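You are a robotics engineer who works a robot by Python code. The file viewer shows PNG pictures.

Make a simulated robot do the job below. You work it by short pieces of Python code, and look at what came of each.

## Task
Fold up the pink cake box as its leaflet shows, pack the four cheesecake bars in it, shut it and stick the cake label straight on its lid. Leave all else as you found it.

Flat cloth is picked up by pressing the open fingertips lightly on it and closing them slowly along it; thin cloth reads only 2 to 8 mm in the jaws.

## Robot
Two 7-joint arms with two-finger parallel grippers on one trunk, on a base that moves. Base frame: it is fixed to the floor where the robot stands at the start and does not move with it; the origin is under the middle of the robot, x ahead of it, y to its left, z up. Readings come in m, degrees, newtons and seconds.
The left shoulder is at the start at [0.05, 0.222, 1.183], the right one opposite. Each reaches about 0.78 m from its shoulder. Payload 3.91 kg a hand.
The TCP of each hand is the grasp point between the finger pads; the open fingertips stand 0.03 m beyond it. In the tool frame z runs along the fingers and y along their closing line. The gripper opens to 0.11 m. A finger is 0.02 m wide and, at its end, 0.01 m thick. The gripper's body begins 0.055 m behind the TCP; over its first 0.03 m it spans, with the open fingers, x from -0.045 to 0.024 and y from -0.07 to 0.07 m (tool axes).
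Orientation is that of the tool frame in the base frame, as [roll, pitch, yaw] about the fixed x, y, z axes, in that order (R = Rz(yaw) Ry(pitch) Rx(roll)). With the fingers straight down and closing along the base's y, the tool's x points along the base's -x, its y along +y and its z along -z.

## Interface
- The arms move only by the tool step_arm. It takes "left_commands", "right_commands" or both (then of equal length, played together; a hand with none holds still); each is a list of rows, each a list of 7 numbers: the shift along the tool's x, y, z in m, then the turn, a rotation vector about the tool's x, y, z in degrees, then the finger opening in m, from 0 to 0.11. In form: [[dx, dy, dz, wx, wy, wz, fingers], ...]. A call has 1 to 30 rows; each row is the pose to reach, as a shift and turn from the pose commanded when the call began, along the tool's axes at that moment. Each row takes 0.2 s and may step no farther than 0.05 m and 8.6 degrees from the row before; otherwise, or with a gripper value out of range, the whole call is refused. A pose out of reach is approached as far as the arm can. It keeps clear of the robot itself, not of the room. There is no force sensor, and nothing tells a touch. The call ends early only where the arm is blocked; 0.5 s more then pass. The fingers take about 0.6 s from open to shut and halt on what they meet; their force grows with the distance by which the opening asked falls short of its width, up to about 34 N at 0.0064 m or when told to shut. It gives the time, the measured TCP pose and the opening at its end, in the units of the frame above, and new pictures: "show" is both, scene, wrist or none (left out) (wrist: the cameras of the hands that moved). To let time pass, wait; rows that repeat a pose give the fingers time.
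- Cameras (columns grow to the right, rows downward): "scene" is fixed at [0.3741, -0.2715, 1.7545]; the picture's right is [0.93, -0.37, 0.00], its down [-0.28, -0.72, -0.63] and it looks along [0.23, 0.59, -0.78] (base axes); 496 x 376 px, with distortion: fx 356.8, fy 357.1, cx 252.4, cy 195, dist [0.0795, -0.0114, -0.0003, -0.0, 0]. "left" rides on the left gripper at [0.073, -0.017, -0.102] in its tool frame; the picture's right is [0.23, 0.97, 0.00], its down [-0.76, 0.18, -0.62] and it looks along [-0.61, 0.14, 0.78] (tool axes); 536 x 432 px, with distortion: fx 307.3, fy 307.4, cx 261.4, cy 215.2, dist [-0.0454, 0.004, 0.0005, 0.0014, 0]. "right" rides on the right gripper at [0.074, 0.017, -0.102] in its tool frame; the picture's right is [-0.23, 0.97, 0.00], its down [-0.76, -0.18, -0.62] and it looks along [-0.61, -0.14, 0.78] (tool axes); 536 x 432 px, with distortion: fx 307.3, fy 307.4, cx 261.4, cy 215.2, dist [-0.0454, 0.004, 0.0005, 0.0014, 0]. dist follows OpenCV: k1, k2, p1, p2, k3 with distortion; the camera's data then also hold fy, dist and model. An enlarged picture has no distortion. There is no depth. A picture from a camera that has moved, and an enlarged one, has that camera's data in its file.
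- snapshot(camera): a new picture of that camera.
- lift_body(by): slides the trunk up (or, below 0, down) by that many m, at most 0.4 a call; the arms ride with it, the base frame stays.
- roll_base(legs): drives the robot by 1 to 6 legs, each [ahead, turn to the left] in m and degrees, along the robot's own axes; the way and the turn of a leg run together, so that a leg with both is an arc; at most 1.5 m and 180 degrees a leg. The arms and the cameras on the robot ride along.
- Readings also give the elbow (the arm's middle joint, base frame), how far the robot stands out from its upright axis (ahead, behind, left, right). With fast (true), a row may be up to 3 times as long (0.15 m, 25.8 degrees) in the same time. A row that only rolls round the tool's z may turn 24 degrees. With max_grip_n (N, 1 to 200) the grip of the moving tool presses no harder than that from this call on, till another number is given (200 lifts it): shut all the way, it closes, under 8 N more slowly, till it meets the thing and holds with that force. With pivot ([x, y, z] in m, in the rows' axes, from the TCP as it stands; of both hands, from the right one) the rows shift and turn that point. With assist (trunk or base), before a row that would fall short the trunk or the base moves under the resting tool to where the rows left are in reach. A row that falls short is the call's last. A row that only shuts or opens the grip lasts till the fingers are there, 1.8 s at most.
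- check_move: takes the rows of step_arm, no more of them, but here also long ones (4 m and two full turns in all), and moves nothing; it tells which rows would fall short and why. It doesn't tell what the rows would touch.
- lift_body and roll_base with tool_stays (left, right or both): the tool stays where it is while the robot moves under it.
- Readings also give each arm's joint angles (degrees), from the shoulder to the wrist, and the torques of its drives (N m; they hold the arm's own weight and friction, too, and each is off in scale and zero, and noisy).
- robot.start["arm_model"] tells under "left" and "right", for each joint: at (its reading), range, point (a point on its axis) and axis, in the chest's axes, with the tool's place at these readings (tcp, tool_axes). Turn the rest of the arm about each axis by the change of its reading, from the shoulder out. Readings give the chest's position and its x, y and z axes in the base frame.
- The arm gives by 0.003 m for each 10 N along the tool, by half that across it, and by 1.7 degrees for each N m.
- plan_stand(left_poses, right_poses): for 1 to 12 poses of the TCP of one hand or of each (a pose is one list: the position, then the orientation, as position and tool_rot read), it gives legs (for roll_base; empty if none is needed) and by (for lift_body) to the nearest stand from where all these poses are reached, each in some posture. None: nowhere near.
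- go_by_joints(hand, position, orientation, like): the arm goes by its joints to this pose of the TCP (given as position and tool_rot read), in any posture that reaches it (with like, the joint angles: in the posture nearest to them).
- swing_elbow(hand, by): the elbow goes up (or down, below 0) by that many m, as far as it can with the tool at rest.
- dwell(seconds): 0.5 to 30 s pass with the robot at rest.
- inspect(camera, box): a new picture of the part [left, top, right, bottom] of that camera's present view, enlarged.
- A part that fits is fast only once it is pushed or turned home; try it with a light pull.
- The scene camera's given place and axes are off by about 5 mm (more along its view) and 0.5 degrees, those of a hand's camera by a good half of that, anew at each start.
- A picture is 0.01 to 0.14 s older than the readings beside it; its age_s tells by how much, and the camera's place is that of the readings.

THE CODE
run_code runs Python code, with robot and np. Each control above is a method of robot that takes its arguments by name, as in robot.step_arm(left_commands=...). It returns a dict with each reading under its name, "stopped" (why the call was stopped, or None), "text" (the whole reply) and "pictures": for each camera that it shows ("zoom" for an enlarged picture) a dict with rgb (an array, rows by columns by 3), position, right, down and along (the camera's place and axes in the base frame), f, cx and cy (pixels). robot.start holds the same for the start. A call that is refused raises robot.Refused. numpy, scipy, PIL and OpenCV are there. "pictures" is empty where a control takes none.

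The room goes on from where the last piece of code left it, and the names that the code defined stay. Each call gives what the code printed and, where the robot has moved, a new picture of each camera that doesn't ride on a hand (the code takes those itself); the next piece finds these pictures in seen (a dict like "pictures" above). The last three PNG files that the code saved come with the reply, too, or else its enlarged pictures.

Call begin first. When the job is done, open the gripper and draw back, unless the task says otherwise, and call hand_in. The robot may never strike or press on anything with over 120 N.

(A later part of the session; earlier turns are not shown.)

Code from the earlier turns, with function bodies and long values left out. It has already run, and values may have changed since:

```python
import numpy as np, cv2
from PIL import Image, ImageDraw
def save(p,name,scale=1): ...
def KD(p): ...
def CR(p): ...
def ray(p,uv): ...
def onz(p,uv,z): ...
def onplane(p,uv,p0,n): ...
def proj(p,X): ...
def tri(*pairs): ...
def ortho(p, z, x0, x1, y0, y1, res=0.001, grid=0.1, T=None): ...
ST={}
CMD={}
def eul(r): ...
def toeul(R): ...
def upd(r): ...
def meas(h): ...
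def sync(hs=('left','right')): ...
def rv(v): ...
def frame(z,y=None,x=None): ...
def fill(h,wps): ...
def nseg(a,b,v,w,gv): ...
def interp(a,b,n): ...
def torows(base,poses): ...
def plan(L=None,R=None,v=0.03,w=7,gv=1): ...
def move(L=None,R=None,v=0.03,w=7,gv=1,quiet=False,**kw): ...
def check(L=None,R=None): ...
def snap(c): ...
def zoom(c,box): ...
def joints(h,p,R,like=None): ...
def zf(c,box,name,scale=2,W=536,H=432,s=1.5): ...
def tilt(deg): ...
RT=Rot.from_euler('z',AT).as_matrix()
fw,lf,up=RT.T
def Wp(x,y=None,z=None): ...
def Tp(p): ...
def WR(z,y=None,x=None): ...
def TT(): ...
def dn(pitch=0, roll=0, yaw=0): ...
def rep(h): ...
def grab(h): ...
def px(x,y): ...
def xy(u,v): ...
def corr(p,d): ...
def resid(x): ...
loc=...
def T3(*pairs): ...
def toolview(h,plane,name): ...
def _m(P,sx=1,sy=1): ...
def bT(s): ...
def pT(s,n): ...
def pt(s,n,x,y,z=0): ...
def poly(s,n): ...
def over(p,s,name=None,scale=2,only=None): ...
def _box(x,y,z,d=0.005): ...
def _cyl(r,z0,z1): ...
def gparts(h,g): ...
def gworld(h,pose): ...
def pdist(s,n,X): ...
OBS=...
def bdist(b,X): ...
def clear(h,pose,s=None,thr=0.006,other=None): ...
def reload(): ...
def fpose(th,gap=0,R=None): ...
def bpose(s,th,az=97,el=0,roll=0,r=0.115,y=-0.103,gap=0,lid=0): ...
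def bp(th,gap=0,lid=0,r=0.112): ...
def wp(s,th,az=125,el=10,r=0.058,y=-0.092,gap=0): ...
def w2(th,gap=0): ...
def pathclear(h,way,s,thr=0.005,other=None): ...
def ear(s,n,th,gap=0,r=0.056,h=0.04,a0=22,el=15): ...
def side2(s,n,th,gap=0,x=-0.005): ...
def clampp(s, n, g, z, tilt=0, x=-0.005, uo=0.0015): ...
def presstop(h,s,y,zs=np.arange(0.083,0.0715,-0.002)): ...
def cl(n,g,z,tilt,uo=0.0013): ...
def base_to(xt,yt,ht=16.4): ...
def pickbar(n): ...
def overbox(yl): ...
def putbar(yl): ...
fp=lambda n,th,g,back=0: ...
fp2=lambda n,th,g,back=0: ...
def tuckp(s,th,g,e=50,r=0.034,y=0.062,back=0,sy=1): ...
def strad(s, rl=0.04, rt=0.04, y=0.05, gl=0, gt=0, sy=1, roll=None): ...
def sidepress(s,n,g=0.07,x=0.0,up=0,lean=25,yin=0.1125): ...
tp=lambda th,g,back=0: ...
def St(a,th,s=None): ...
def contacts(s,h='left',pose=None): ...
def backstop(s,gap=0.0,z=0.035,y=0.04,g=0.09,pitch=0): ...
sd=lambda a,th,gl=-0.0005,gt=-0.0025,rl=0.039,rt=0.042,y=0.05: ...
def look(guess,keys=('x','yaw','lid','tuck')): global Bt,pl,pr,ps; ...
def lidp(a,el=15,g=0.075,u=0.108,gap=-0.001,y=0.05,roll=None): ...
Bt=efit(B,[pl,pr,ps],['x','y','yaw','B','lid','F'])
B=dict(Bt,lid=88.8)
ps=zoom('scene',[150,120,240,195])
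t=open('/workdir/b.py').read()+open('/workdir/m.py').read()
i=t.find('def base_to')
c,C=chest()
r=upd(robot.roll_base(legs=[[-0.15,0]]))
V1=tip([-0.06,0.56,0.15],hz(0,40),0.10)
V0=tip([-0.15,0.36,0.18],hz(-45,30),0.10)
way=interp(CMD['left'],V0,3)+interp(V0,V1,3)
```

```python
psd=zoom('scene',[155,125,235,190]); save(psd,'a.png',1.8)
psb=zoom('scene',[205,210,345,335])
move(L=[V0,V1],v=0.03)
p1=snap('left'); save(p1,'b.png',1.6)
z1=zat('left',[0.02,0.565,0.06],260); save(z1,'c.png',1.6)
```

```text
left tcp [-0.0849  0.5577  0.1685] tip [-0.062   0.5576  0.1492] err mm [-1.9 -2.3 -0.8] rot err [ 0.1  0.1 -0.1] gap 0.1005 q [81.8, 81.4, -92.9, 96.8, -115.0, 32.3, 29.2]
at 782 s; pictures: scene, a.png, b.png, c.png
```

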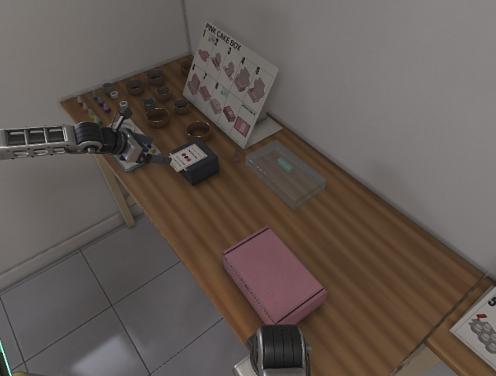

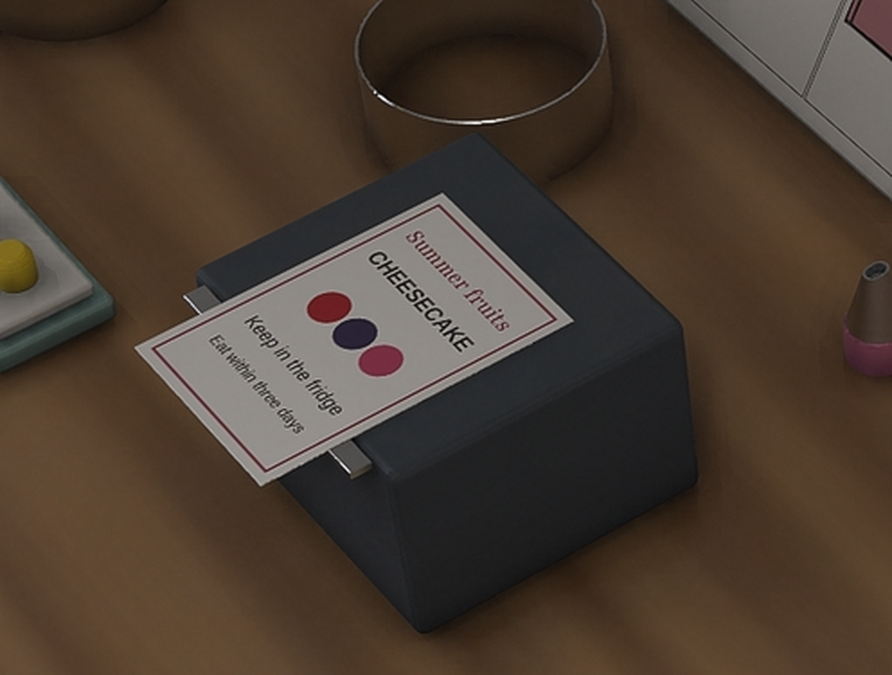

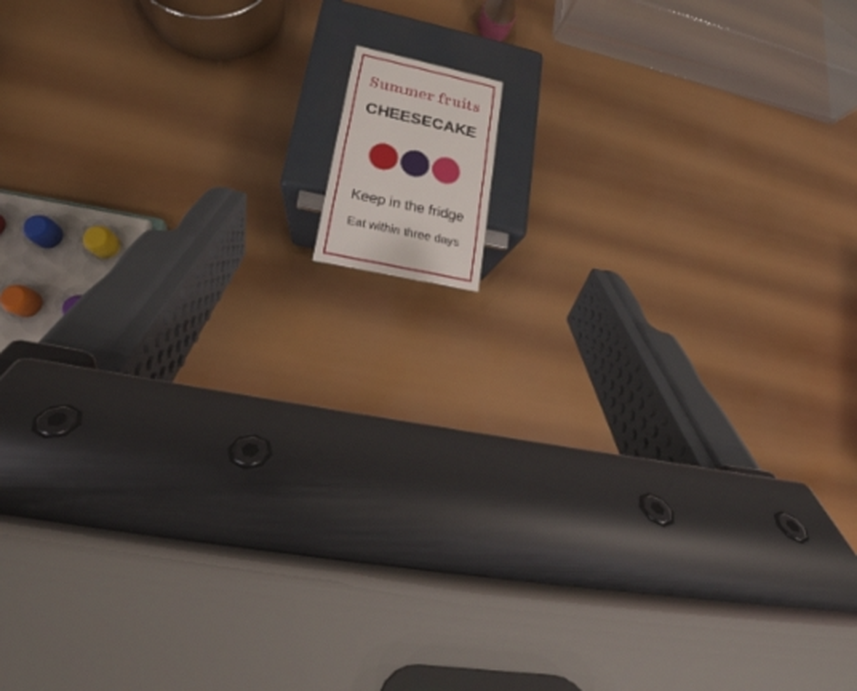

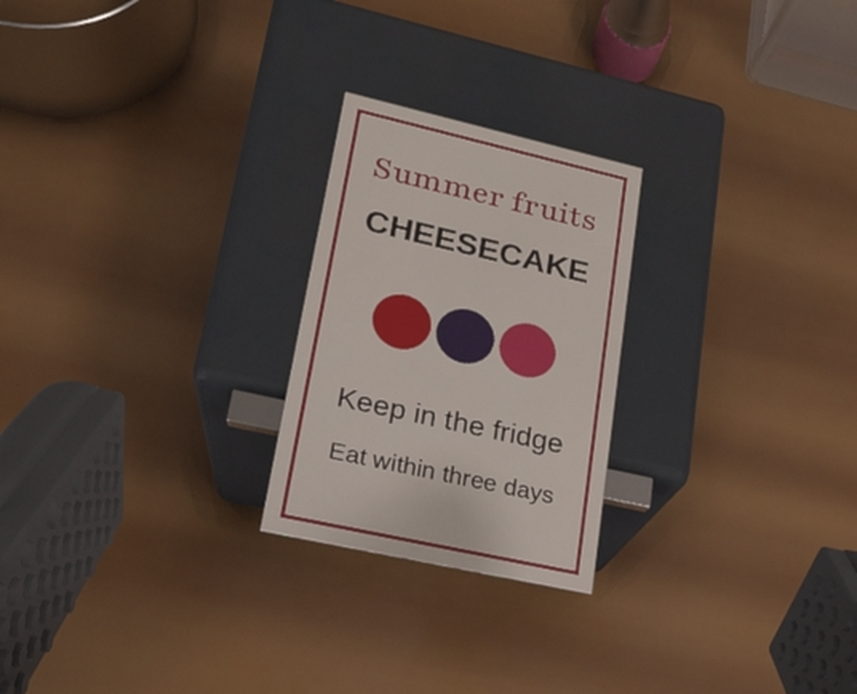

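```python
def TT3(*obs):
    X,e=tri(*[(p,(np.array(uv,float)+.5)/s-.5) for p,uv,s in obs]); return Tp(X),e
C={}
for n,a,b in (('BL',(442,193),(345,92)),('BR',(573,320),(643,168)),('FR',(261,486),(592,594)),('FL',(135,347),(260,530)),('barL',(183,293),(227,423)),('barR',(352,473),(652,505)),('dFR',(396,480),(688,478)),('dBR',(680,320),(724,105))):
    C[n],e=TT3((psd,a,1.8),(z1,b,1.6)); print(n,C[n],e)
print(np.linalg.norm(C['BL']-C['BR']),np.linalg.norm(C['FL']-C['FR']),np.linalg.norm(C['BL']-C['FL']),np.linalg.norm(C['BR']-C['FR']))
d=(C['BL']+C['BR']-C['FL']-C['FR'])/2; print('yaw',np.degrees(np.arctan2(d[1],d[0])),'slope',np.degrees(np.arctan2(d[2],np.hypot(d[0],d[1]))))
```

```text
BL [0.0713 0.5968 0.078 ] [0.0009, 0.0009]
BR [0.0726 0.5216 0.0777] [0.0009, 0.0009]
FR [-0.0405  0.5203  0.0763] [0.0014, 0.0014]
FL [-0.0413  0.596   0.0769] [0.0014, 0.0014]
barL [-0.0182  0.6075  0.0775] [0.0008, 0.0008]
barR [-0.0157  0.5085  0.076 ] [0.0014, 0.0014]
dFR [-0.0059  0.4997  0.074 ] [0.0014, 0.0014]
dBR [0.0995 0.5019 0.0761] [0.0005, 0.0005]
0.07524134348191316 0.07571874797421262 0.11265160233671485 0.11307144405255101
yaw 0.522056481573423 slope 0.6236052720111531
at 782 s; pictures: none, as the robot has not moved
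```

```python
LB=dict(x=-0.041,y=0.5582,z=0.0768,yaw=0.55)
def lpin(dx,g,el=0,dz=0):
    R_=hz(LB['yaw'],el,roll=90); return tip([LB['x']+dx,LB['y']+dx*np.radians(LB['yaw']),LB['z']+dz],R_,g)
print(RT.T@lpin(0,0)[1])
U0=lpin(-0.06,0.03,el=15,dz=0.06); U1=lpin(-0.03,0.024); U2=lpin(0.019,0.024)
way=interp(CMD['left'],U0,4)+interp(U0,U1,2)+[U2]
for w_,(q,e) in zip(way,simq('left',way)): print(q,e,clear('left',w_,B,thr=0.02),armclear('left',q,B))
check(L=[U0,U1,U2])
```

```text
[[ 0.0096  0.      1.    ]
 [-1.     -0.      0.0096]
 [ 0.     -1.      0.    ]]
[  71.   84.  -85.  102. -137.   29.   27.] 0.0 [] (array([-0.523,  0.617,  0.341]), [])
[  28.   85.  -46.  106. -160.   27.   22.] 0.0 [] (array([-0.54 ,  0.618,  0.327]), [])
[ -10.   54.   11.  107. -146.   32.  -46.] 0.0 [] (array([-0.582,  0.566,  0.184]), [])
[ -14.   48.   16.  106. -134.   24.  -85.] 0.0 [] (array([-0.6  ,  0.548,  0.162]), [])
[ -10.   42.   11.   97. -122.   10. -105.] 0.0 [] (array([-0.59 ,  0.525,  0.138]), [])
[  -3.   55.  -16.   85. -108.  -20. -106.] 0.0 ['body/table 19.8'] (array([-0.561,  0.564,  0.18 ]), [])
[  15.   55.  -32.   75. -107.  -21. -104.] 0.0 ['f+/disp -8.1', 'f-/disp 8.8', 'body/table 19.8'] (array([-0.508,  0.561,  0.187]), [])
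every row is in reach
at 782 s; pictures: scene
```

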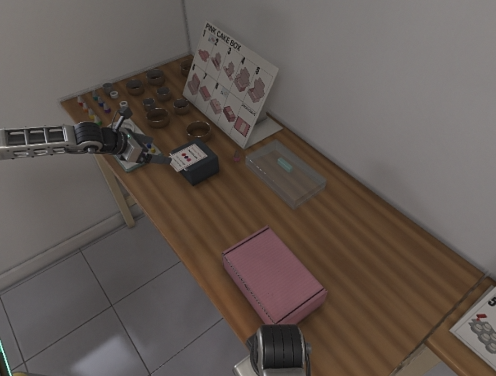

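```python
OBS['disp']=((-.017,.105),(.497,.62),(0,.078))
move(L=[U0],v=0.025); move(L=[U1],v=0.015)
p2=snap('left'); save(p2,'a.png',1.6)
z2=zat('left',[-0.03,0.558,0.077],200); 
im=np.array(Image.fromarray(z2['rgb']).resize((int(z2['rgb'].shape[1]*1.6),int(z2['rgb'].shape[0]*1.6)),Image.LANCZOS))
for n in ('BL','BR','FR','FL'):
    u,v=proj(z2,Wp(C[n]))[0]; print(n,(u+.5)*1.6-.5,(v+.5)*1.6-.5); cv2.circle(im,(int((u+.5)*1.6),int((v+.5)*1.6)),3,(0,255,0),1)
save(im,'b.png')
```

```text
left tcp [-0.131   0.5565  0.1437] tip [-0.102   0.5568  0.1359] err mm [-1.  -0.8 -0.9] rot err [-0.1 -0.   0. ] gap 0.0301 q [-18.1, 55.9, 12.8, 106.8, -146.5, 18.3, -65.9]
left tcp [-0.1014  0.5558  0.0772] tip [-0.0714  0.5561  0.0772] err mm [-0.4 -1.8  0.4] rot err [ 0.1  0.  -0. ] gap 0.0245 q [-5.7, 44.8, -2.5, 85.4, -141.5, -10.8, -83.7]
BL 393.27702504761595 322.66118416217523
BR 479.5957871191734 -69.51140058887468
FR 509.56824856477755 86.04976109267545
FL 374.7880599951095 622.6087626326125
at 791 s; pictures: scene, a.png, b.png
```

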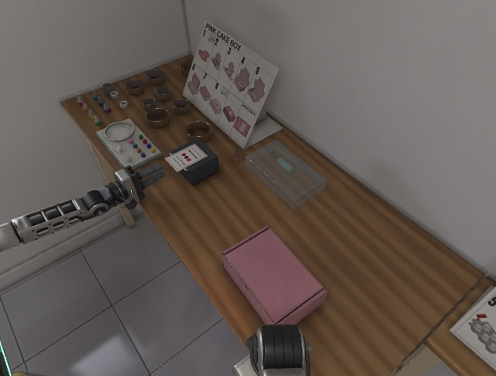

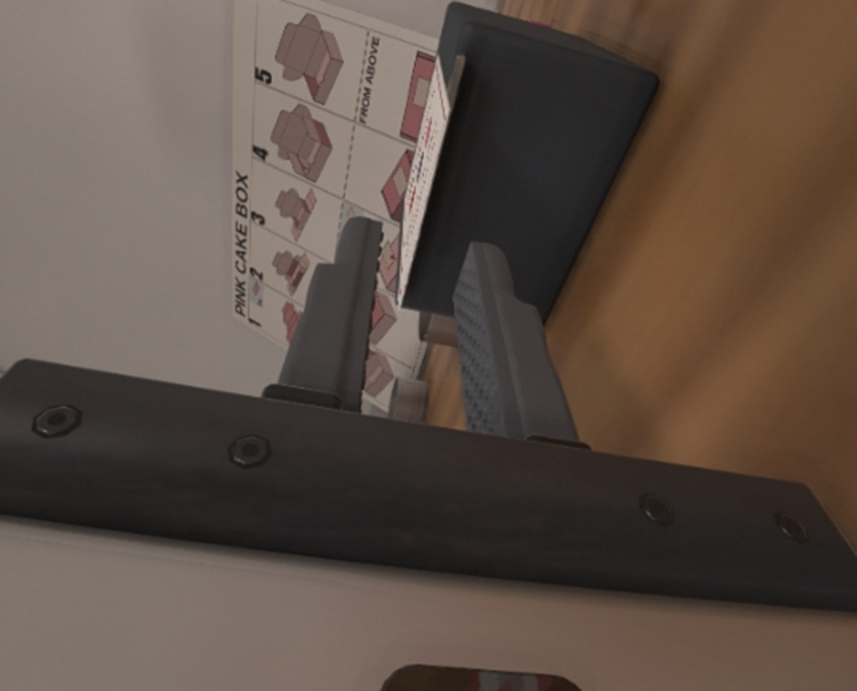

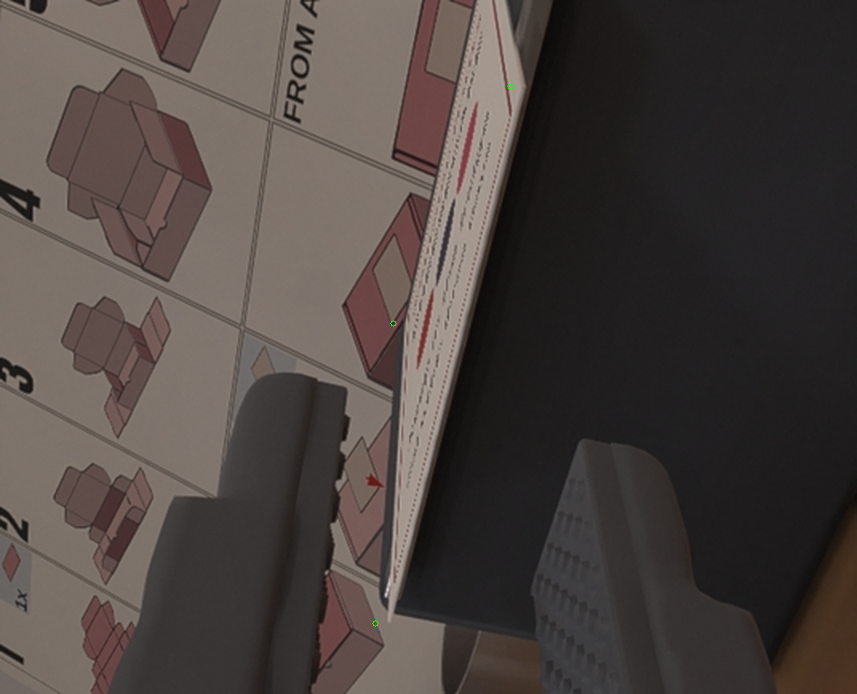

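```python
fr,e1=TT3((z1,(592,594),1.6),(z2,(525,88),1.6)); fl,e2=TT3((z1,(260,530),1.6),(z2,(389,622),1.6)); print(fr,e1,fl,e2)
zc=(fr[2]+fl[2])/2
C2={n:Z(z1,(np.array(uv)+.5)/1.6-.5,zc) for n,uv in (('BL',(345,92)),('BR',(643,168)),('FR',(592,594)),('FL',(260,530)),('barL',(227,423)),('barR',(652,505)))}
print(C2)
d=(C2['BL']+C2['BR']-C2['FL']-C2['FR'])/2; print(np.linalg.norm(d),np.degrees(np.arctan2(d[1],d[0])), np.linalg.norm(C2['FL']-C2['FR']), np.linalg.norm(C2['BL']-C2['BR']))
m_=(fr+fl)/2; LB=dict(x=m_[0],y=m_[1]+0.001,z=zc,yaw=float(np.degrees(np.arctan2(d[1],d[0]))))
print(LB)
move(L=[lpin(-0.01,0.02),lpin(0.018,0.02)],v=0.008)
p3=snap('left'); save(p3,'a.png',1.6)
ps=zoom('scene',[150,125,230,190]); save(ps,'b.png',1.6)
```

```text
[-0.0385  0.5201  0.0745] [0.0004, 0.0004] [-0.0393  0.5965  0.0747] [0.0003, 0.0003]
{'BL': array([0.0755, 0.5975, 0.0746]), 'BR': array([0.0765, 0.5209, 0.0746]), 'FR': array([-0.0384,  0.5197,  0.0746]), 'FL': array([-0.0391,  0.5963,  0.0746]), 'barL': array([-0.016 ,  0.6081,  0.0746]), 'barR': array([-0.0135,  0.508 ,  0.0746])}
0.11478738922547202 0.5990431444505018 0.07655918162325645 0.07662846988135609
{'x': np.float64(-0.03891301607272606), 'y': np.float64(0.5593260487416415), 'z': np.float64(0.07460155862609219), 'yaw': 0.5990431444505018}
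left tcp [-0.0508  0.5583  0.0742] tip [-0.0208  0.5585  0.0743] err mm [ 0.1 -0.9 -0.4] rot err [ 0.  -0.1 -0.1] gap 0.0204 q [8.9, 45.9, -14.8, 74.0, -138.0, -12.8, -84.2]
at 792 s; pictures: scene, a.png, b.png
```

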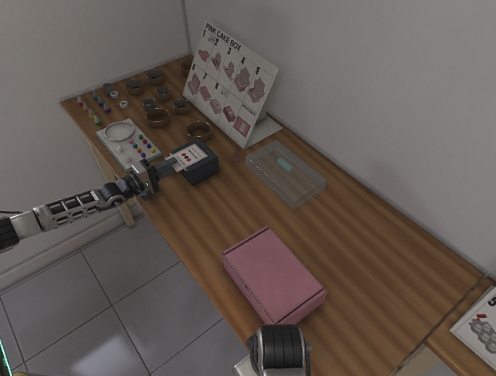

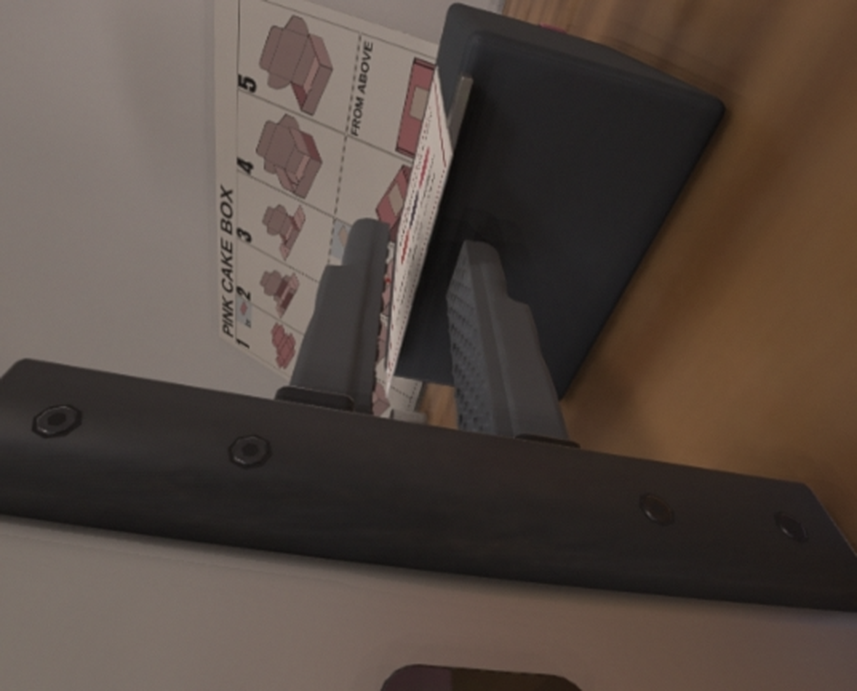

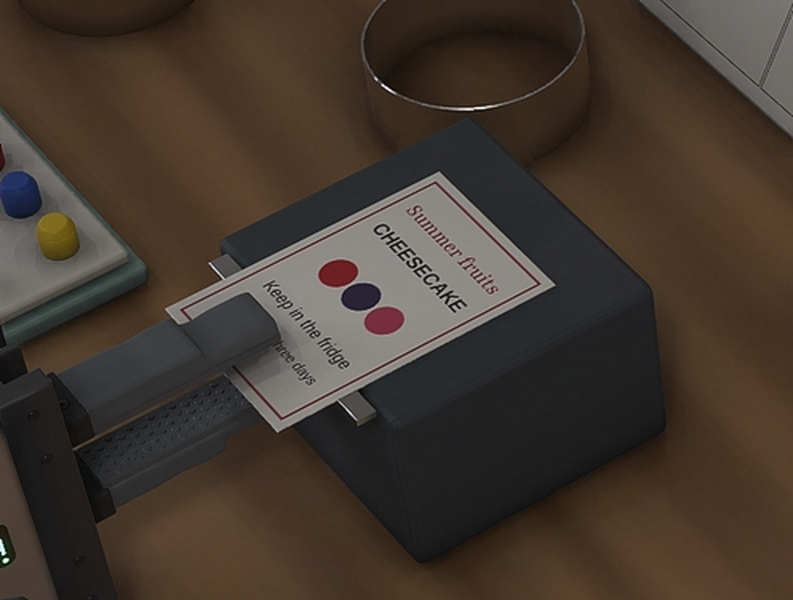

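```python
move(L=[(None,None,0.0)],max_grip_n=200); rest(0.5); rep('left')
G0=meas('left')
move(L=[lpin(0.018,0.0,dz=0.004)],v=0.002); rest(0.5); rep('left')
p3=snap('left'); save(p3,'a.png',1.6)
ps=zoom('scene',[150,125,230,190]); save(ps,'b.png',1.6)
```

```text
left tcp [-0.0513  0.5576  0.0758] tip [-0.0213  0.5578  0.0759] err mm [-0.4 -1.6  1.2] rot err [ 0.1 -0.2 -0.1] gap 0.0001 q [8.9, 45.9, -14.7, 74.1, -138.0, -12.8, -84.2]
left tcp [-0.0513  0.5576  0.0758] tip [-0.0213  0.5578  0.0759] err mm [-0.4 -1.6  1.2] rot err [ 0.1 -0.2 -0.1] gap 0.0001 q [8.9, 45.9, -14.7, 74.1, -138.0, -12.8, -84.2]
left tcp [-0.0511  0.5582  0.0773] tip [-0.0211  0.5585  0.0773] err mm [-0.2 -1.  -1.3] rot err [ 0.1  0.  -0.1] gap 0.0001 q [8.6, 46.0, -14.1, 74.8, -137.9, -12.0, -84.5]
left tcp [-0.0511  0.5585  0.0775] tip [-0.0211  0.5587  0.0775] err mm [-0.2 -0.8 -1.1] rot err [ 0.2  0.  -0.1] gap 0.0001 q [8.6, 46.0, -14.1, 74.8, -137.9, -12.1, -84.5]
at 795 s; pictures: scene, a.png, b.png
```

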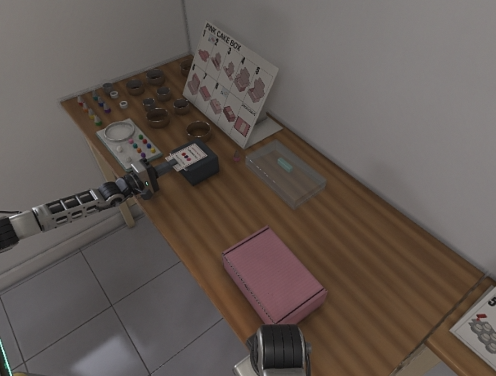

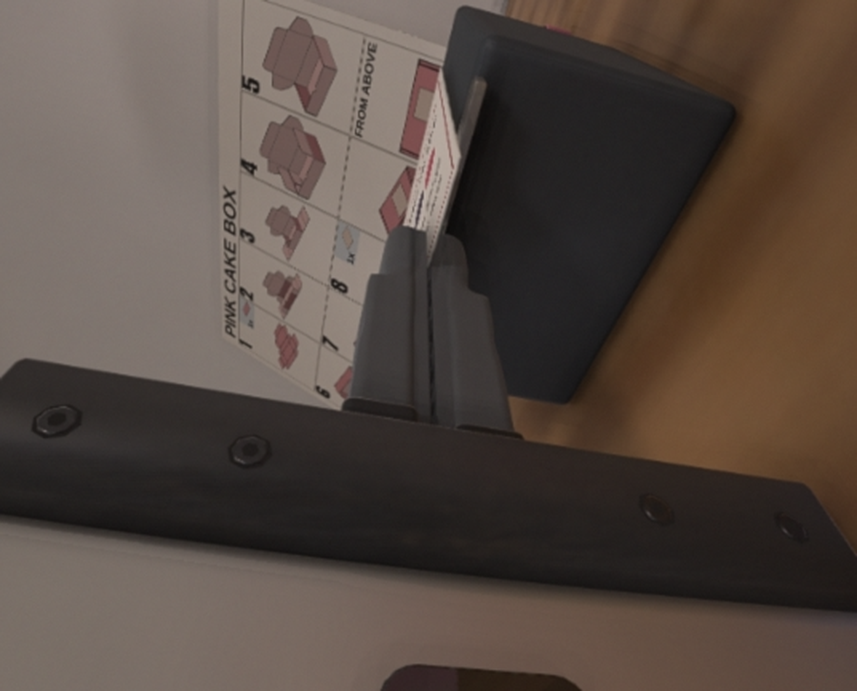

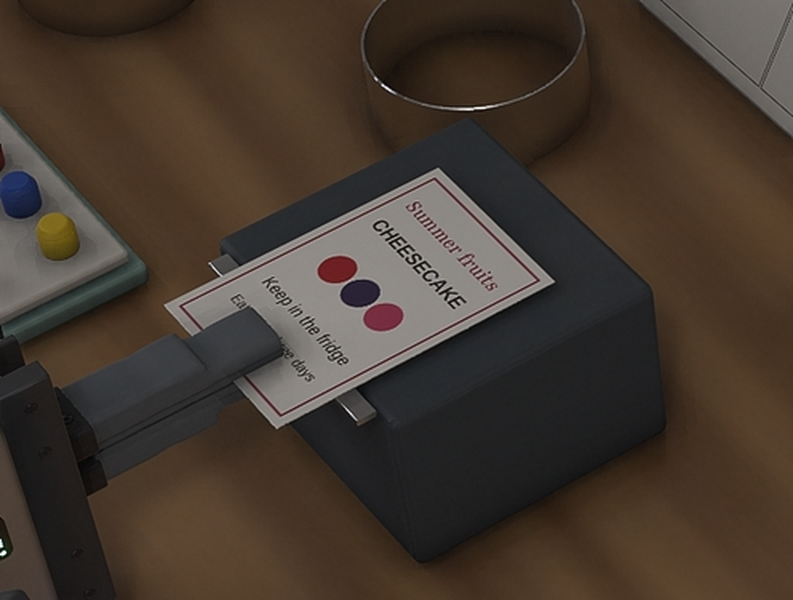

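```python
move(L=[lpin(0.016,0.0,dz=0.015),lpin(0.0,0.0,dz=0.045)],v=0.006); rest(0.5)
p3=snap('left'); save(p3,'a.png',1.6)
ps=zoom('scene',[145,118,230,190]); save(ps,'b.png',1.6)
z3=zoom('left',[200,20,360,180]); save(z3,'c.png',1.6)
```

```text
left tcp [-0.0695  0.558   0.12  ] tip [-0.0395  0.5583  0.12  ] err mm [-0.6 -1.   0.4] rot err [ 0.1  0.  -0.1] gap 0.0001 q [1.3, 46.8, -3.3, 86.3, -136.0, -3.6, -87.2]
at 797 s; pictures: scene, a.png, b.png, c.png
```

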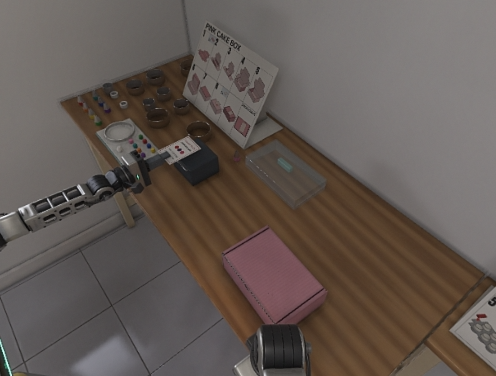

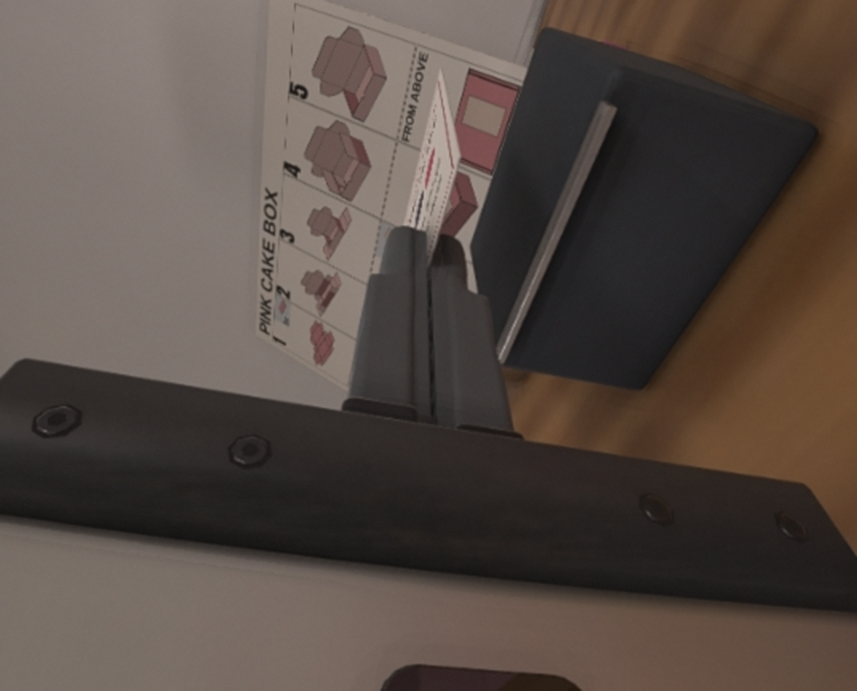

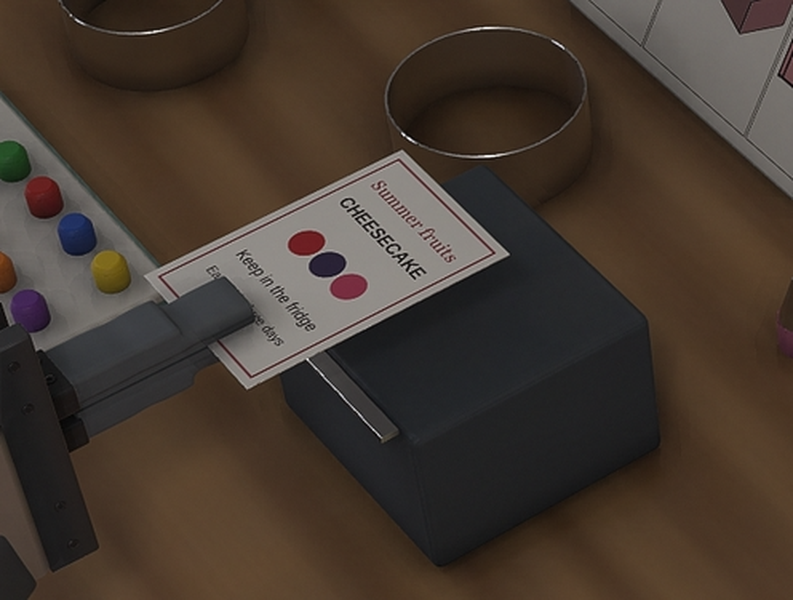

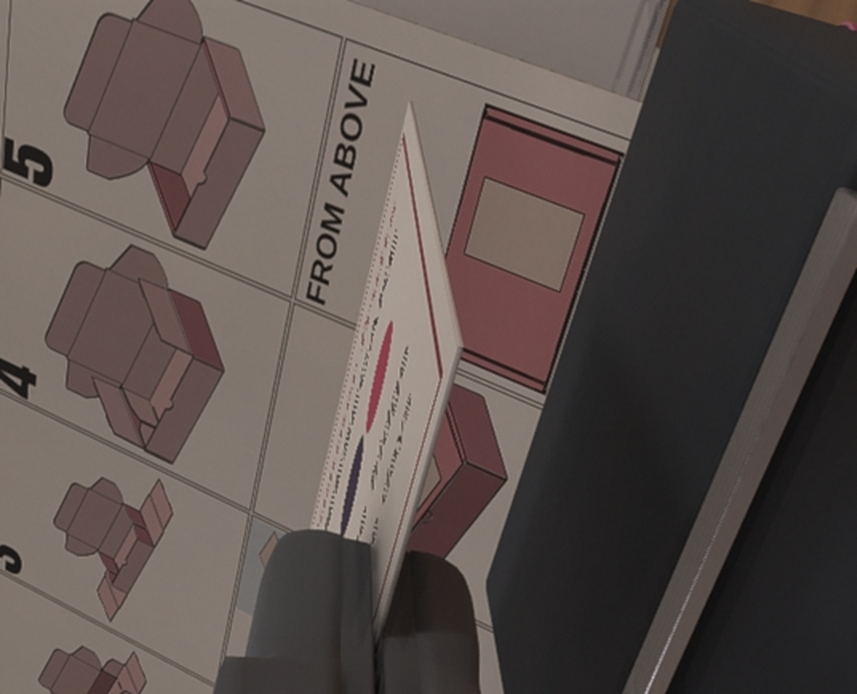

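```python
psb=zoom('scene',[205,210,345,335])
Bt=efit(B,[psb],['x','y','yaw'],only=['lid','sL','sR','tL','tR','F','base']); over(psb,Bt,'a.png',1.8,only=['lid','sL','sR','tL','tR','F'])
LEN,WID=0.1146,0.076; GRIP=0.0176
def lplace(s,tilt=7.5,up_=0.0,dx=0.0,dy=0.0,dyaw=0.0,g=0.0,back=0.0):
    R_=lR(s,hz(dyaw,tilt,roll=90)); far=loc(s,LEN/2+dx,-0.020+dy,0.0772+up_)
    return tip(far-(LEN-GRIP+back)*(RT.T@R_[:,2]),R_,g)
T1=lplace(B,up_=0.04); T0=tip([-0.09,0.32,0.15],hz(-2,5,roll=90),0.0)
way=interp(CMD['left'],T0,4)+interp(T0,T1,4)+[lplace(B)]
for w_,(q,e) in zip(way,simq('left',way)): print(q,e,clear('left',w_,B,thr=0.01,other=CMD['right']),armclear('left',q,B))
check(L=[T0,T1,lplace(B)])
```

```text
{'x': -0.0277, 'y': 0.0696, 'yaw': -2.4} n 518 med 0.43
[  -1.   28.   10.   98. -129.   13. -113.] 0.0 [] (array([-0.555,  0.465,  0.094]), [])
[  -1.   10.   15.  108. -139.   26. -118.] 0.0 [] (array([-0.556,  0.379,  0.063]), [])
[  -2.   -2.   14.  116. -150.   32. -119.] 0.0 [] (array([-0.561,  0.317,  0.057]), [])
[  -3.  -14.   10.  122. -160.   35. -121.] 0.0 [] (array([-0.565,  0.254,  0.065]), [])
[  -5.  -19.    3.  118. -160.   29. -127.] 0.0209 [] (array([-0.574,  0.227,  0.073]), [])
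[  -6.  -19.   -4.  111. -160.   20. -128.] 0.0453 [] (array([-0.579,  0.224,  0.074]), [])
[  -5.  -19.  -11.  103. -160.   12. -129.] 0.0686 [] (array([-0.574,  0.222,  0.075]), [])
[  -1.  -19.  -17.   93. -160.    4. -128.] 0.0918 [] (array([-0.555,  0.22 ,  0.076]), [])
[  -1.  -19.  -17.   87. -160.   -2. -128.] 0.0804 ['f+/F 4.4', 'f+/lid 2.6', 'f+/tuck 2.9'] (array([-0.555,  0.22 ,  0.076]), [])
every row is in reach
at 797 s; pictures: scene, a.png
```

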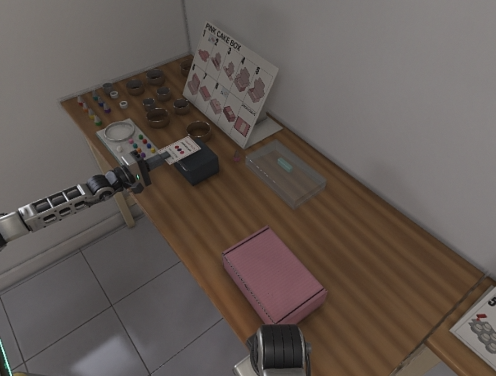

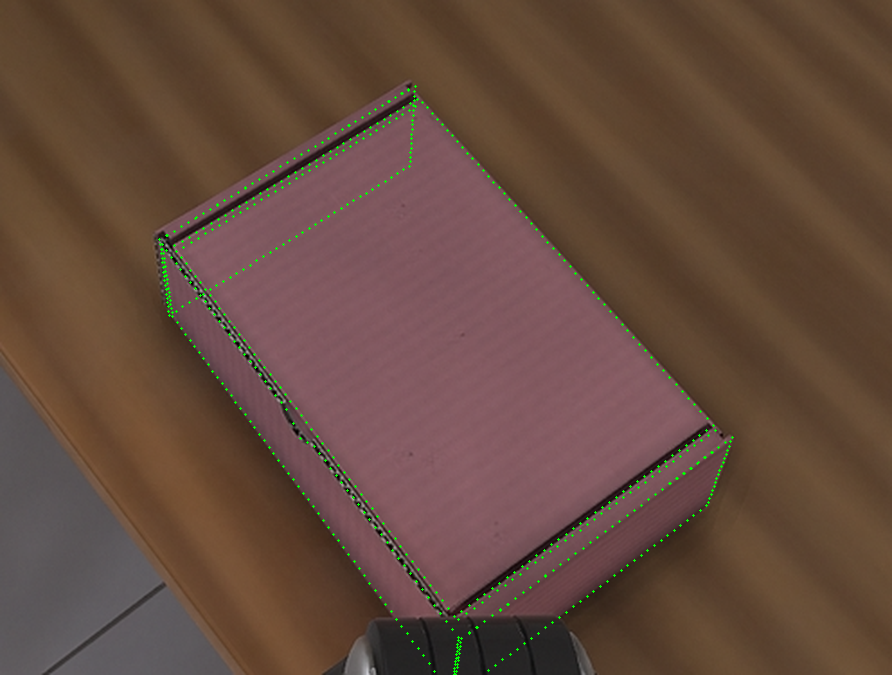

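```python
B=dict(B,x=-0.0278,y=0.0700,yaw=-2.4,B=90.5,lid=89.5,F=90)
RP=lR(B,dn(20,12,90))
RV=tip(loc(B,0.05,-0.07,0.16),RP,0.10)
check(R=[RV])
move(R=[(CMD['right'][0]+0.03*up,None,None),RV],v=0.03)
move(L=[T0],v=0.025); move(L=[T1],v=0.02)
print(armclear('left',s=B),Tp(ST['chest position']))
pr=snap('right'); ps=zoom('scene',[205,200,345,335]); pl=snap('left')
save(pr,'a.png',1.6); save(ps,'b.png',1.8); save(pl,'c.png',1.4)
```

```text
every row is in reach
right tcp [ 0.0077 -0.0077  0.1865] tip [ 0.0181 -0.0022  0.1589] err mm [-1.  -0.2 -1.1] rot err [0.  0.2 0.1] gap 0.0997 q [91.2, 23.2, -91.2, 64.9, 85.3, -67.6, -42.4]
left tcp [-0.1218  0.3196  0.152 ] tip [-0.092   0.3184  0.1493] err mm [-2.  -1.4 -0.6] rot err [-0.2  0.2 -0.2] gap 0.0001 q [66.4, 59.5, -103.7, 122.3, -33.2, -67.2, -159.2]
left tcp [-0.0988  0.0513  0.1346] tip [-0.0691  0.0499  0.1307] err mm [-1.6 -1.9  0.8] rot err [-0.2 -0.1 -0.2] gap 0.0001 q [74.5, 4.1, -112.0, 92.6, -10.1, -89.3, -158.3]
(array([-0.283,  0.327,  0.269]), []) [-0.6179  0.1011  0.3564]
at 808 s; pictures: scene, a.png, b.png, c.png
```

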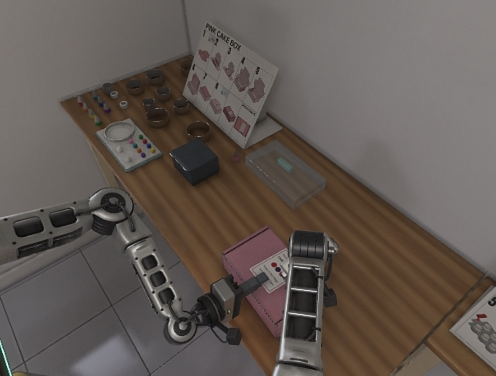

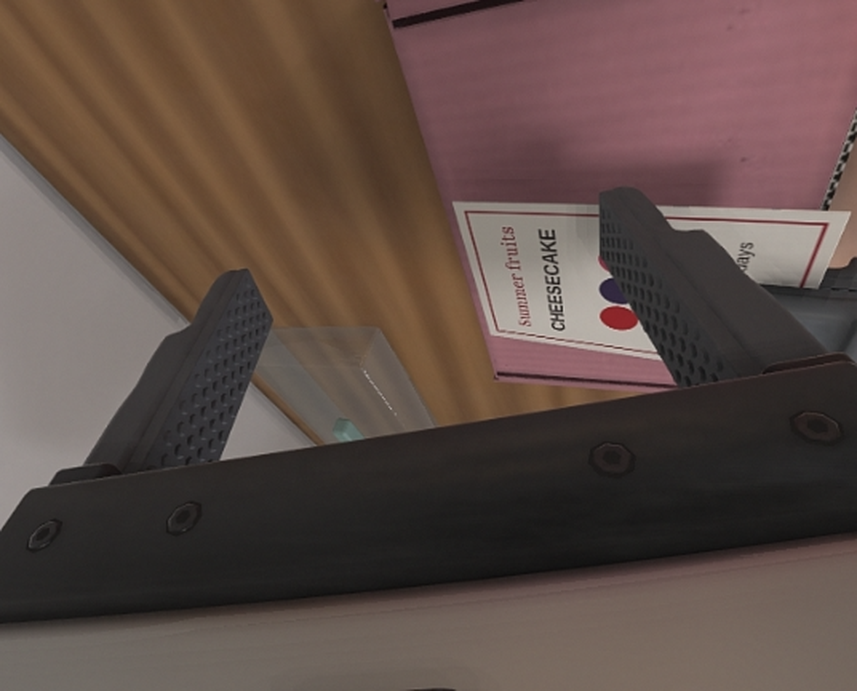

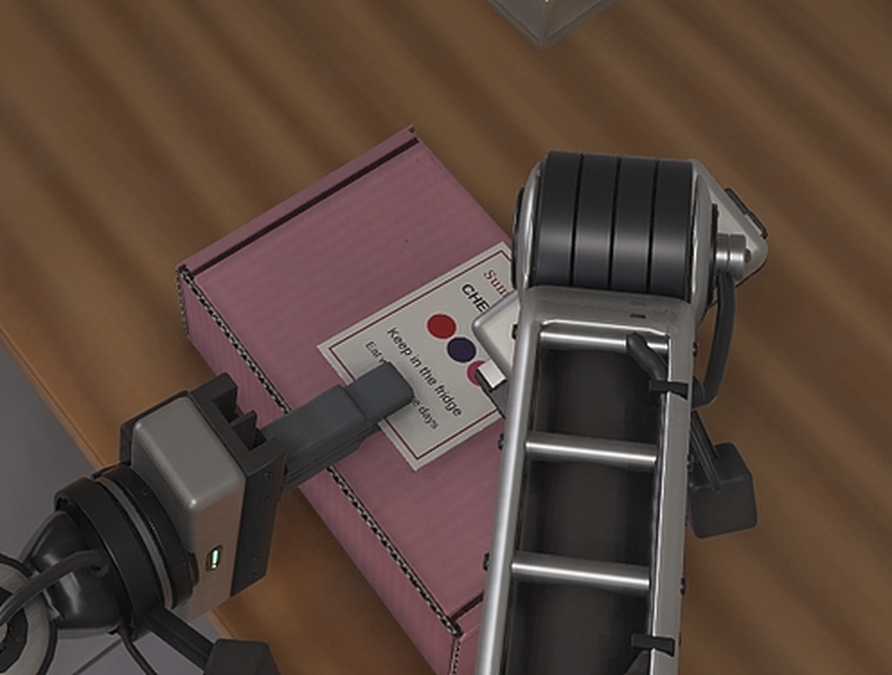

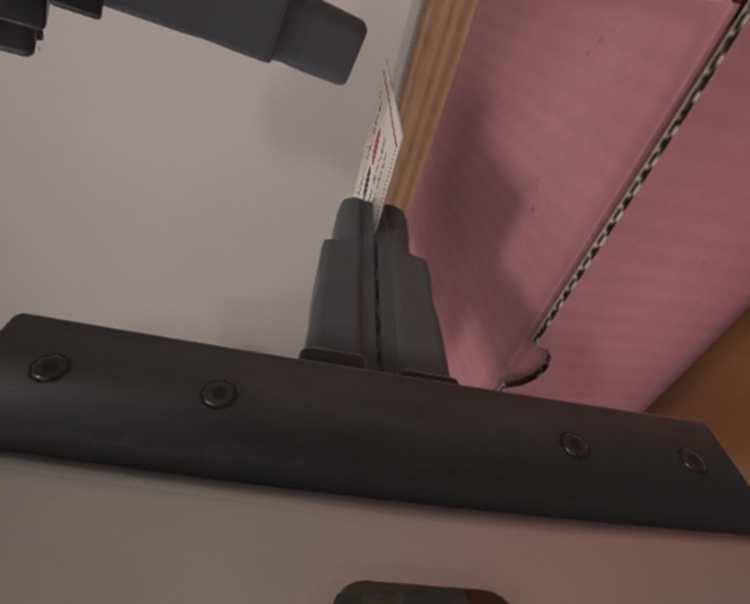

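```python
move(R=[(CMD['right'][0]+0.02*up,None,None)],v=0.02)
move(L=[lplace(B,up_=0.006)],v=0.01)
RV=tip(loc(B,0.005,-0.055,0.175),lR(B,dn(8,5,90)),0.11)
print(clear('right',RV,B,thr=0.02,other=CMD['left']))
move(R=[RV],v=0.02); rest(0.5); rep('left')
pr=snap('right'); zr=zat('right',loc(B,0,-0.03,0.08),300)
def lcorn(h='left'):
    p,R=meas(h); o=p+R[:,2]*(0.03-GRIP)
    return {n:Tp(o+R[:,2]*a+R[:,0]*b) for n,a,b in (('FL',0,-WID/2),('FR',0,WID/2),('BL',LEN,-WID/2),('BR',LEN,WID/2))}
im=over(zr,B,None,1.8,only=['lid','tR','tL','F'])
for n,P_ in lcorn().items():
    u,v=proj(zr,Wp(P_))[0]; print(n,P_,round((u+.5)*1.8-.5),round((v+.5)*1.8-.5)); cv2.circle(im,(int((u+.5)*1.8),int((v+.5)*1.8)),4,(0,255,255),1)
save(im,'a.png'); save(pr,'b.png',1.6)
```

```text
right tcp [ 0.0079 -0.0083  0.2075] tip [ 0.0183 -0.0028  0.1799] err mm [-0.8 -0.8 -0.1] rot err [0.  0.2 0.1] gap 0.0997 q [93.8, 23.1, -91.9, 64.5, 87.4, -68.9, -42.8]
left tcp [-0.0975  0.0522  0.1005] tip [-0.0678  0.0508  0.0966] err mm [-0.4 -0.7  0.7] rot err [-0.1 -0.1 -0.3] gap 0.0001 q [70.9, 2.6, -114.5, 87.4, -13.0, -87.4, -155.2]
[]
right tcp [-0.0288  0.0126  0.205 ] tip [-0.0247  0.0149  0.1754] err mm [0.6 0.1 0.4] rot err [-0.1  0.2  0.2] gap 0.1098 q [95.1, 16.8, -92.3, 60.4, 92.4, -82.8, -43.5]
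left tcp [-0.0978  0.0521  0.1007] tip [-0.068   0.0508  0.0968] err mm [-0.6 -0.8  0.9] rot err [-0.1 -0.1 -0.2] gap 0.0001 q [70.9, 2.7, -114.4, 87.5, -12.9, -87.4, -155.2]
FL [-0.0838  0.0895  0.099 ] 740 565
FR [-0.0872  0.0136  0.0992] 748 246
BL [0.0298 0.0843 0.0843] 306 581
BR [0.0263 0.0084 0.0844] 210 321
at 812 s; pictures: scene, a.png, b.png
```

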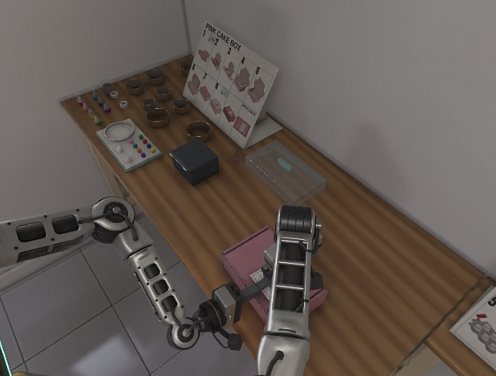

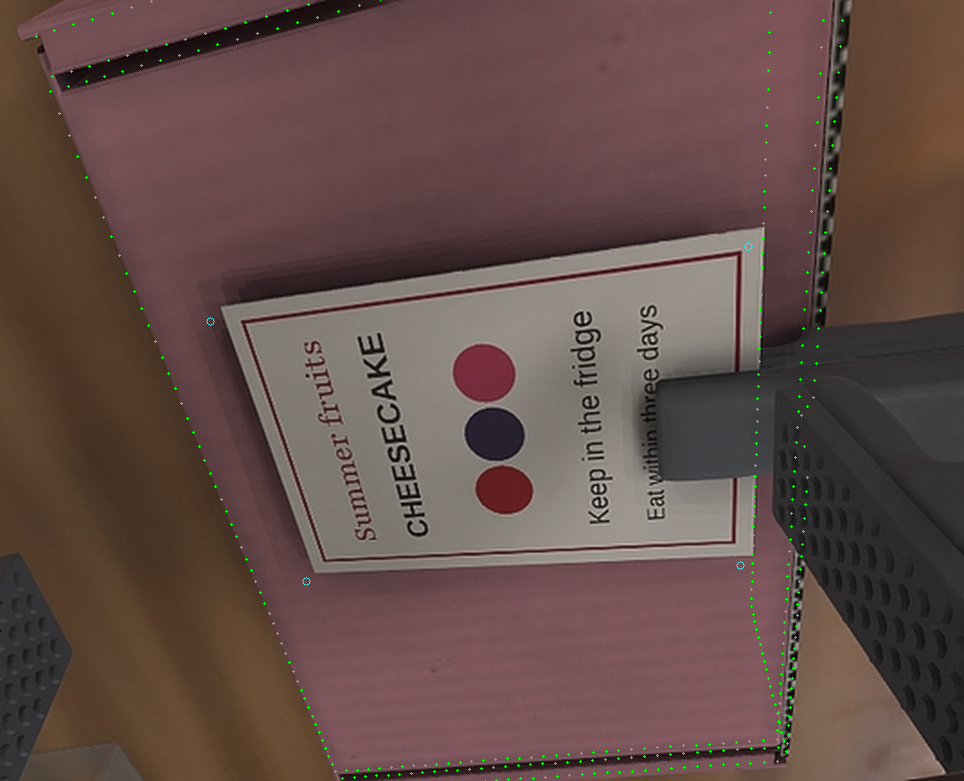

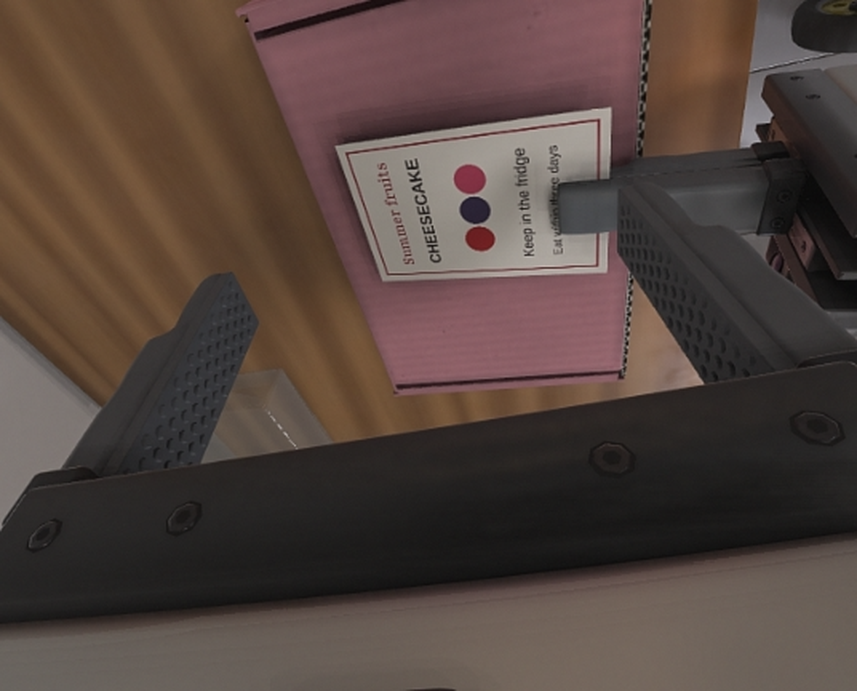

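```python
U=lambda uv,s=1.8:(np.array(uv,float)+.5)/s-.5
obs={'BR':(221,306),'FR':(763,227),'FL':(752,555),'BL':(315,573)}
p_,R_=meas('left')
Lc={n:Tp(onplane(zr,U(uv),p_,R_[:,1])) for n,uv in obs.items()}
toL=lambda P_: (np.array(P_)-[B['x'],B['y'],0])@rv([0,0,B['yaw']])
for n in Lc: print(n,toL(Lc[n]))
d=toL(Lc['BL'])+toL(Lc['BR'])-toL(Lc['FL'])-toL(Lc['FR']); w_=toL(Lc['BL'])+toL(Lc['FL'])-toL(Lc['BR'])-toL(Lc['FR'])
print('centre',np.mean([toL(v) for v in Lc.values()],0),'yaw long',np.degrees(np.arctan2(d[1],d[0])),'yaw short',np.degrees(np.arctan2(-w_[0],w_[1])),np.linalg.norm(d)/2,np.linalg.norm(w_)/2)
for n,uv,z in (('lidBR',(63,93),0.077),('lid right edge',(385,3),0.077),('lidBL',(338,772),0.077),('lidFL',(779,746),0.077),('Fwall R',(843,0),0.075),('Fwall L',(783,757),0.075)):
    print(n,toL(Z(zr,U(uv),z)))
```

```text
BR [ 0.0526 -0.0622  0.0849]
FR [-0.0595 -0.0619  0.0995]
FL [-0.0594  0.0143  0.0994]
BL [0.0532 0.014  0.0848]
centre [-0.0033 -0.024   0.0921] yaw long -0.15941730123159703 yaw short -0.2717322613441153 0.11326979417945254 0.07621648402735863
lidBR [ 0.0723 -0.107   0.077 ]
lid right edge [ 0.0045 -0.1072  0.077 ]
lidBL [0.0738 0.107  0.077 ]
lidFL [-0.0732  0.1101  0.077 ]
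Fwall R [-0.0759 -0.0893  0.075 ]
Fwall L [-0.0751  0.118   0.075 ]
at 812 s; pictures: none, as the robot has not moved
```

```python
LP=lambda up_,g=0.0,back=0.0: lplace(B,tilt=8.3,up_=up_,dx=0.0025,dy=0.004,dyaw=0.0,g=g,back=back)
move(L=[LP(0.004)],v=0.004); rest(0.5); rep('left')
zr=zat('right',loc(B,0,-0.03,0.08),300); save(zr,'a.png',1.8)
RPr=lR(B,dn(8,0,90))
def rpress(x,y,z,g=0.0):
    # near (robot side) edge of the closed fingertips' end face at box-local x,y,z
    e=RT.T@RPr[:,1]; e=e*np.sign(e[0])
    return tip(loc(B,x,y,z)+0.009*e,RPr,g)
print(clear('right',rpress(0.044,-0.02,0.08),B,thr=0.02,other=LP(0)))
check(R=[rpress(0.044,-0.02,0.12),rpress(0.044,-0.02,0.075)])
```

```text
left tcp [-0.0943  0.0557  0.0991] tip [-0.0647  0.0544  0.0946] err mm [-0.  -1.1 -0.4] rot err [ 0.1  0.3 -0.1] gap 0.0001 q [71.3, 3.5, -114.1, 88.0, -11.9, -86.5, -155.7]
left tcp [-0.0943  0.0559  0.0991] tip [-0.0646  0.0546  0.0946] err mm [ 0.  -0.9 -0.4] rot err [ 0.1  0.3 -0.1] gap 0.0001 q [71.3, 3.5, -114.1, 88.0, -11.9, -86.5, -155.7]
['f+/lid 3.0', 'f-/B 12.9', 'f-/lid 4.5']
every row is in reach
at 814 s; pictures: scene, a.png
```

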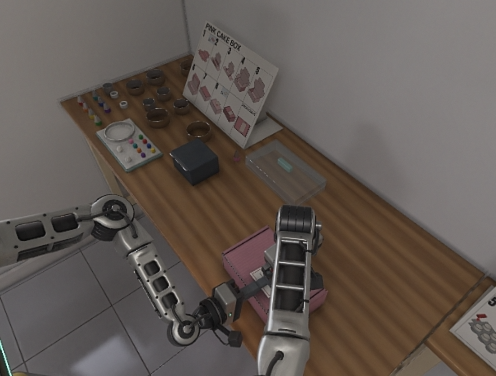

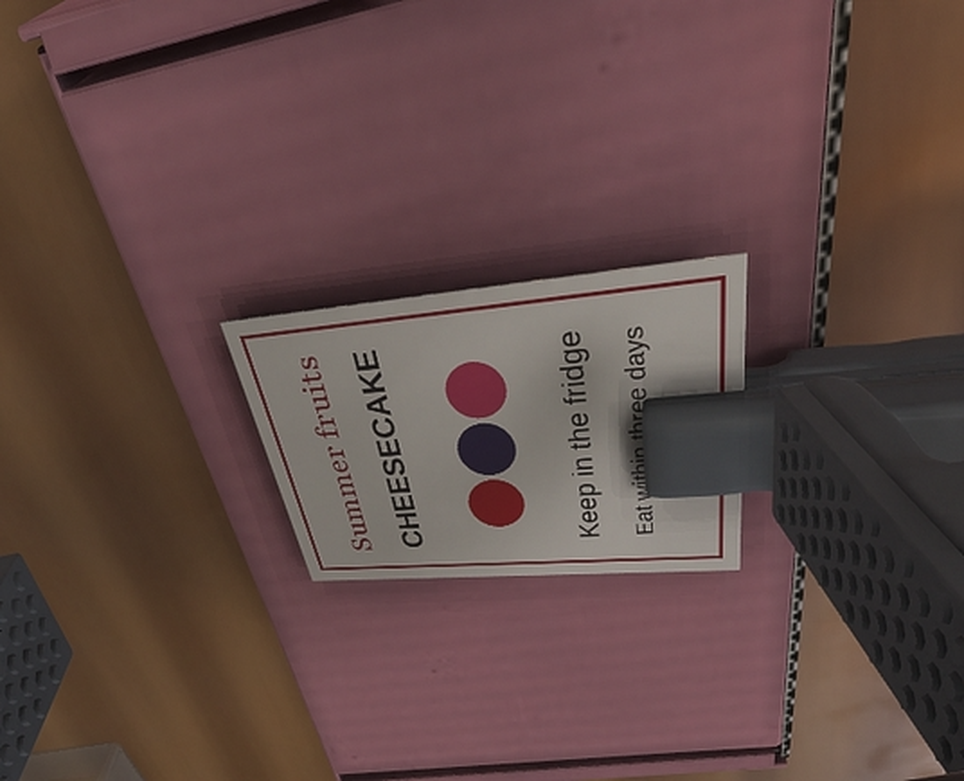

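```python
def labfit(pic,obs,s=1.8,z=None):
    p_,R_=meas('left')
    Lc={n:toL(Tp(onplane(pic,U(uv,s),p_,R_[:,1])) if z is None else Z(pic,U(uv,s),z)) for n,uv in obs.items()}
    d=Lc['BL']+Lc['BR']-Lc['FL']-Lc['FR']; w_=Lc['BL']+Lc['FL']-Lc['BR']-Lc['FR']
    print(Lc); print('centre',np.mean(list(Lc.values()),0),'yaw long %.2f short %.2f'%(np.degrees(np.arctan2(d[1],d[0])),np.degrees(np.arctan2(-w_[0],w_[1]))),np.linalg.norm(d)/2,np.linalg.norm(w_)/2)
labfit(zr,{'BR':(220,323),'FR':(747,253),'FL':(739,570),'BL':(312,581)})
move(L=[LP(0.001),LP(-0.0005)],v=0.002); rest(0.5); rep('left')
zr=zat('right',loc(B,0,-0.03,0.08),300); save(zr,'a.png',1.8)
zl=zoom('left',[220,20,380,180]); save(zl,'b.png',1.6)
```

```text
{'BR': array([ 0.056 , -0.0571,  0.0806]), 'FR': array([-0.057 , -0.057 ,  0.0977]), 'FL': array([-0.0567,  0.0196,  0.0978]), 'BL': array([0.0566, 0.0195, 0.0807])}
centre [-0.0003 -0.0187  0.0892] yaw long -0.02 short -0.35 0.11439952783466437 0.07661496152340692
left tcp [-0.0946  0.0554  0.095 ] tip [-0.065   0.0541  0.0906] err mm [-0.3 -1.4 -0. ] rot err [ 0.1  0.2 -0.1] gap 0.0001 q [70.8, 3.3, -114.4, 87.2, -12.3, -86.2, -155.3]
left tcp [-0.0947  0.0554  0.0949] tip [-0.0651  0.0541  0.0905] err mm [-0.4 -1.4 -0.1] rot err [ 0.1  0.2 -0.1] gap 0.0001 q [70.8, 3.3, -114.4, 87.2, -12.3, -86.2, -155.2]
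at 815 s; pictures: scene, a.png, b.png
```

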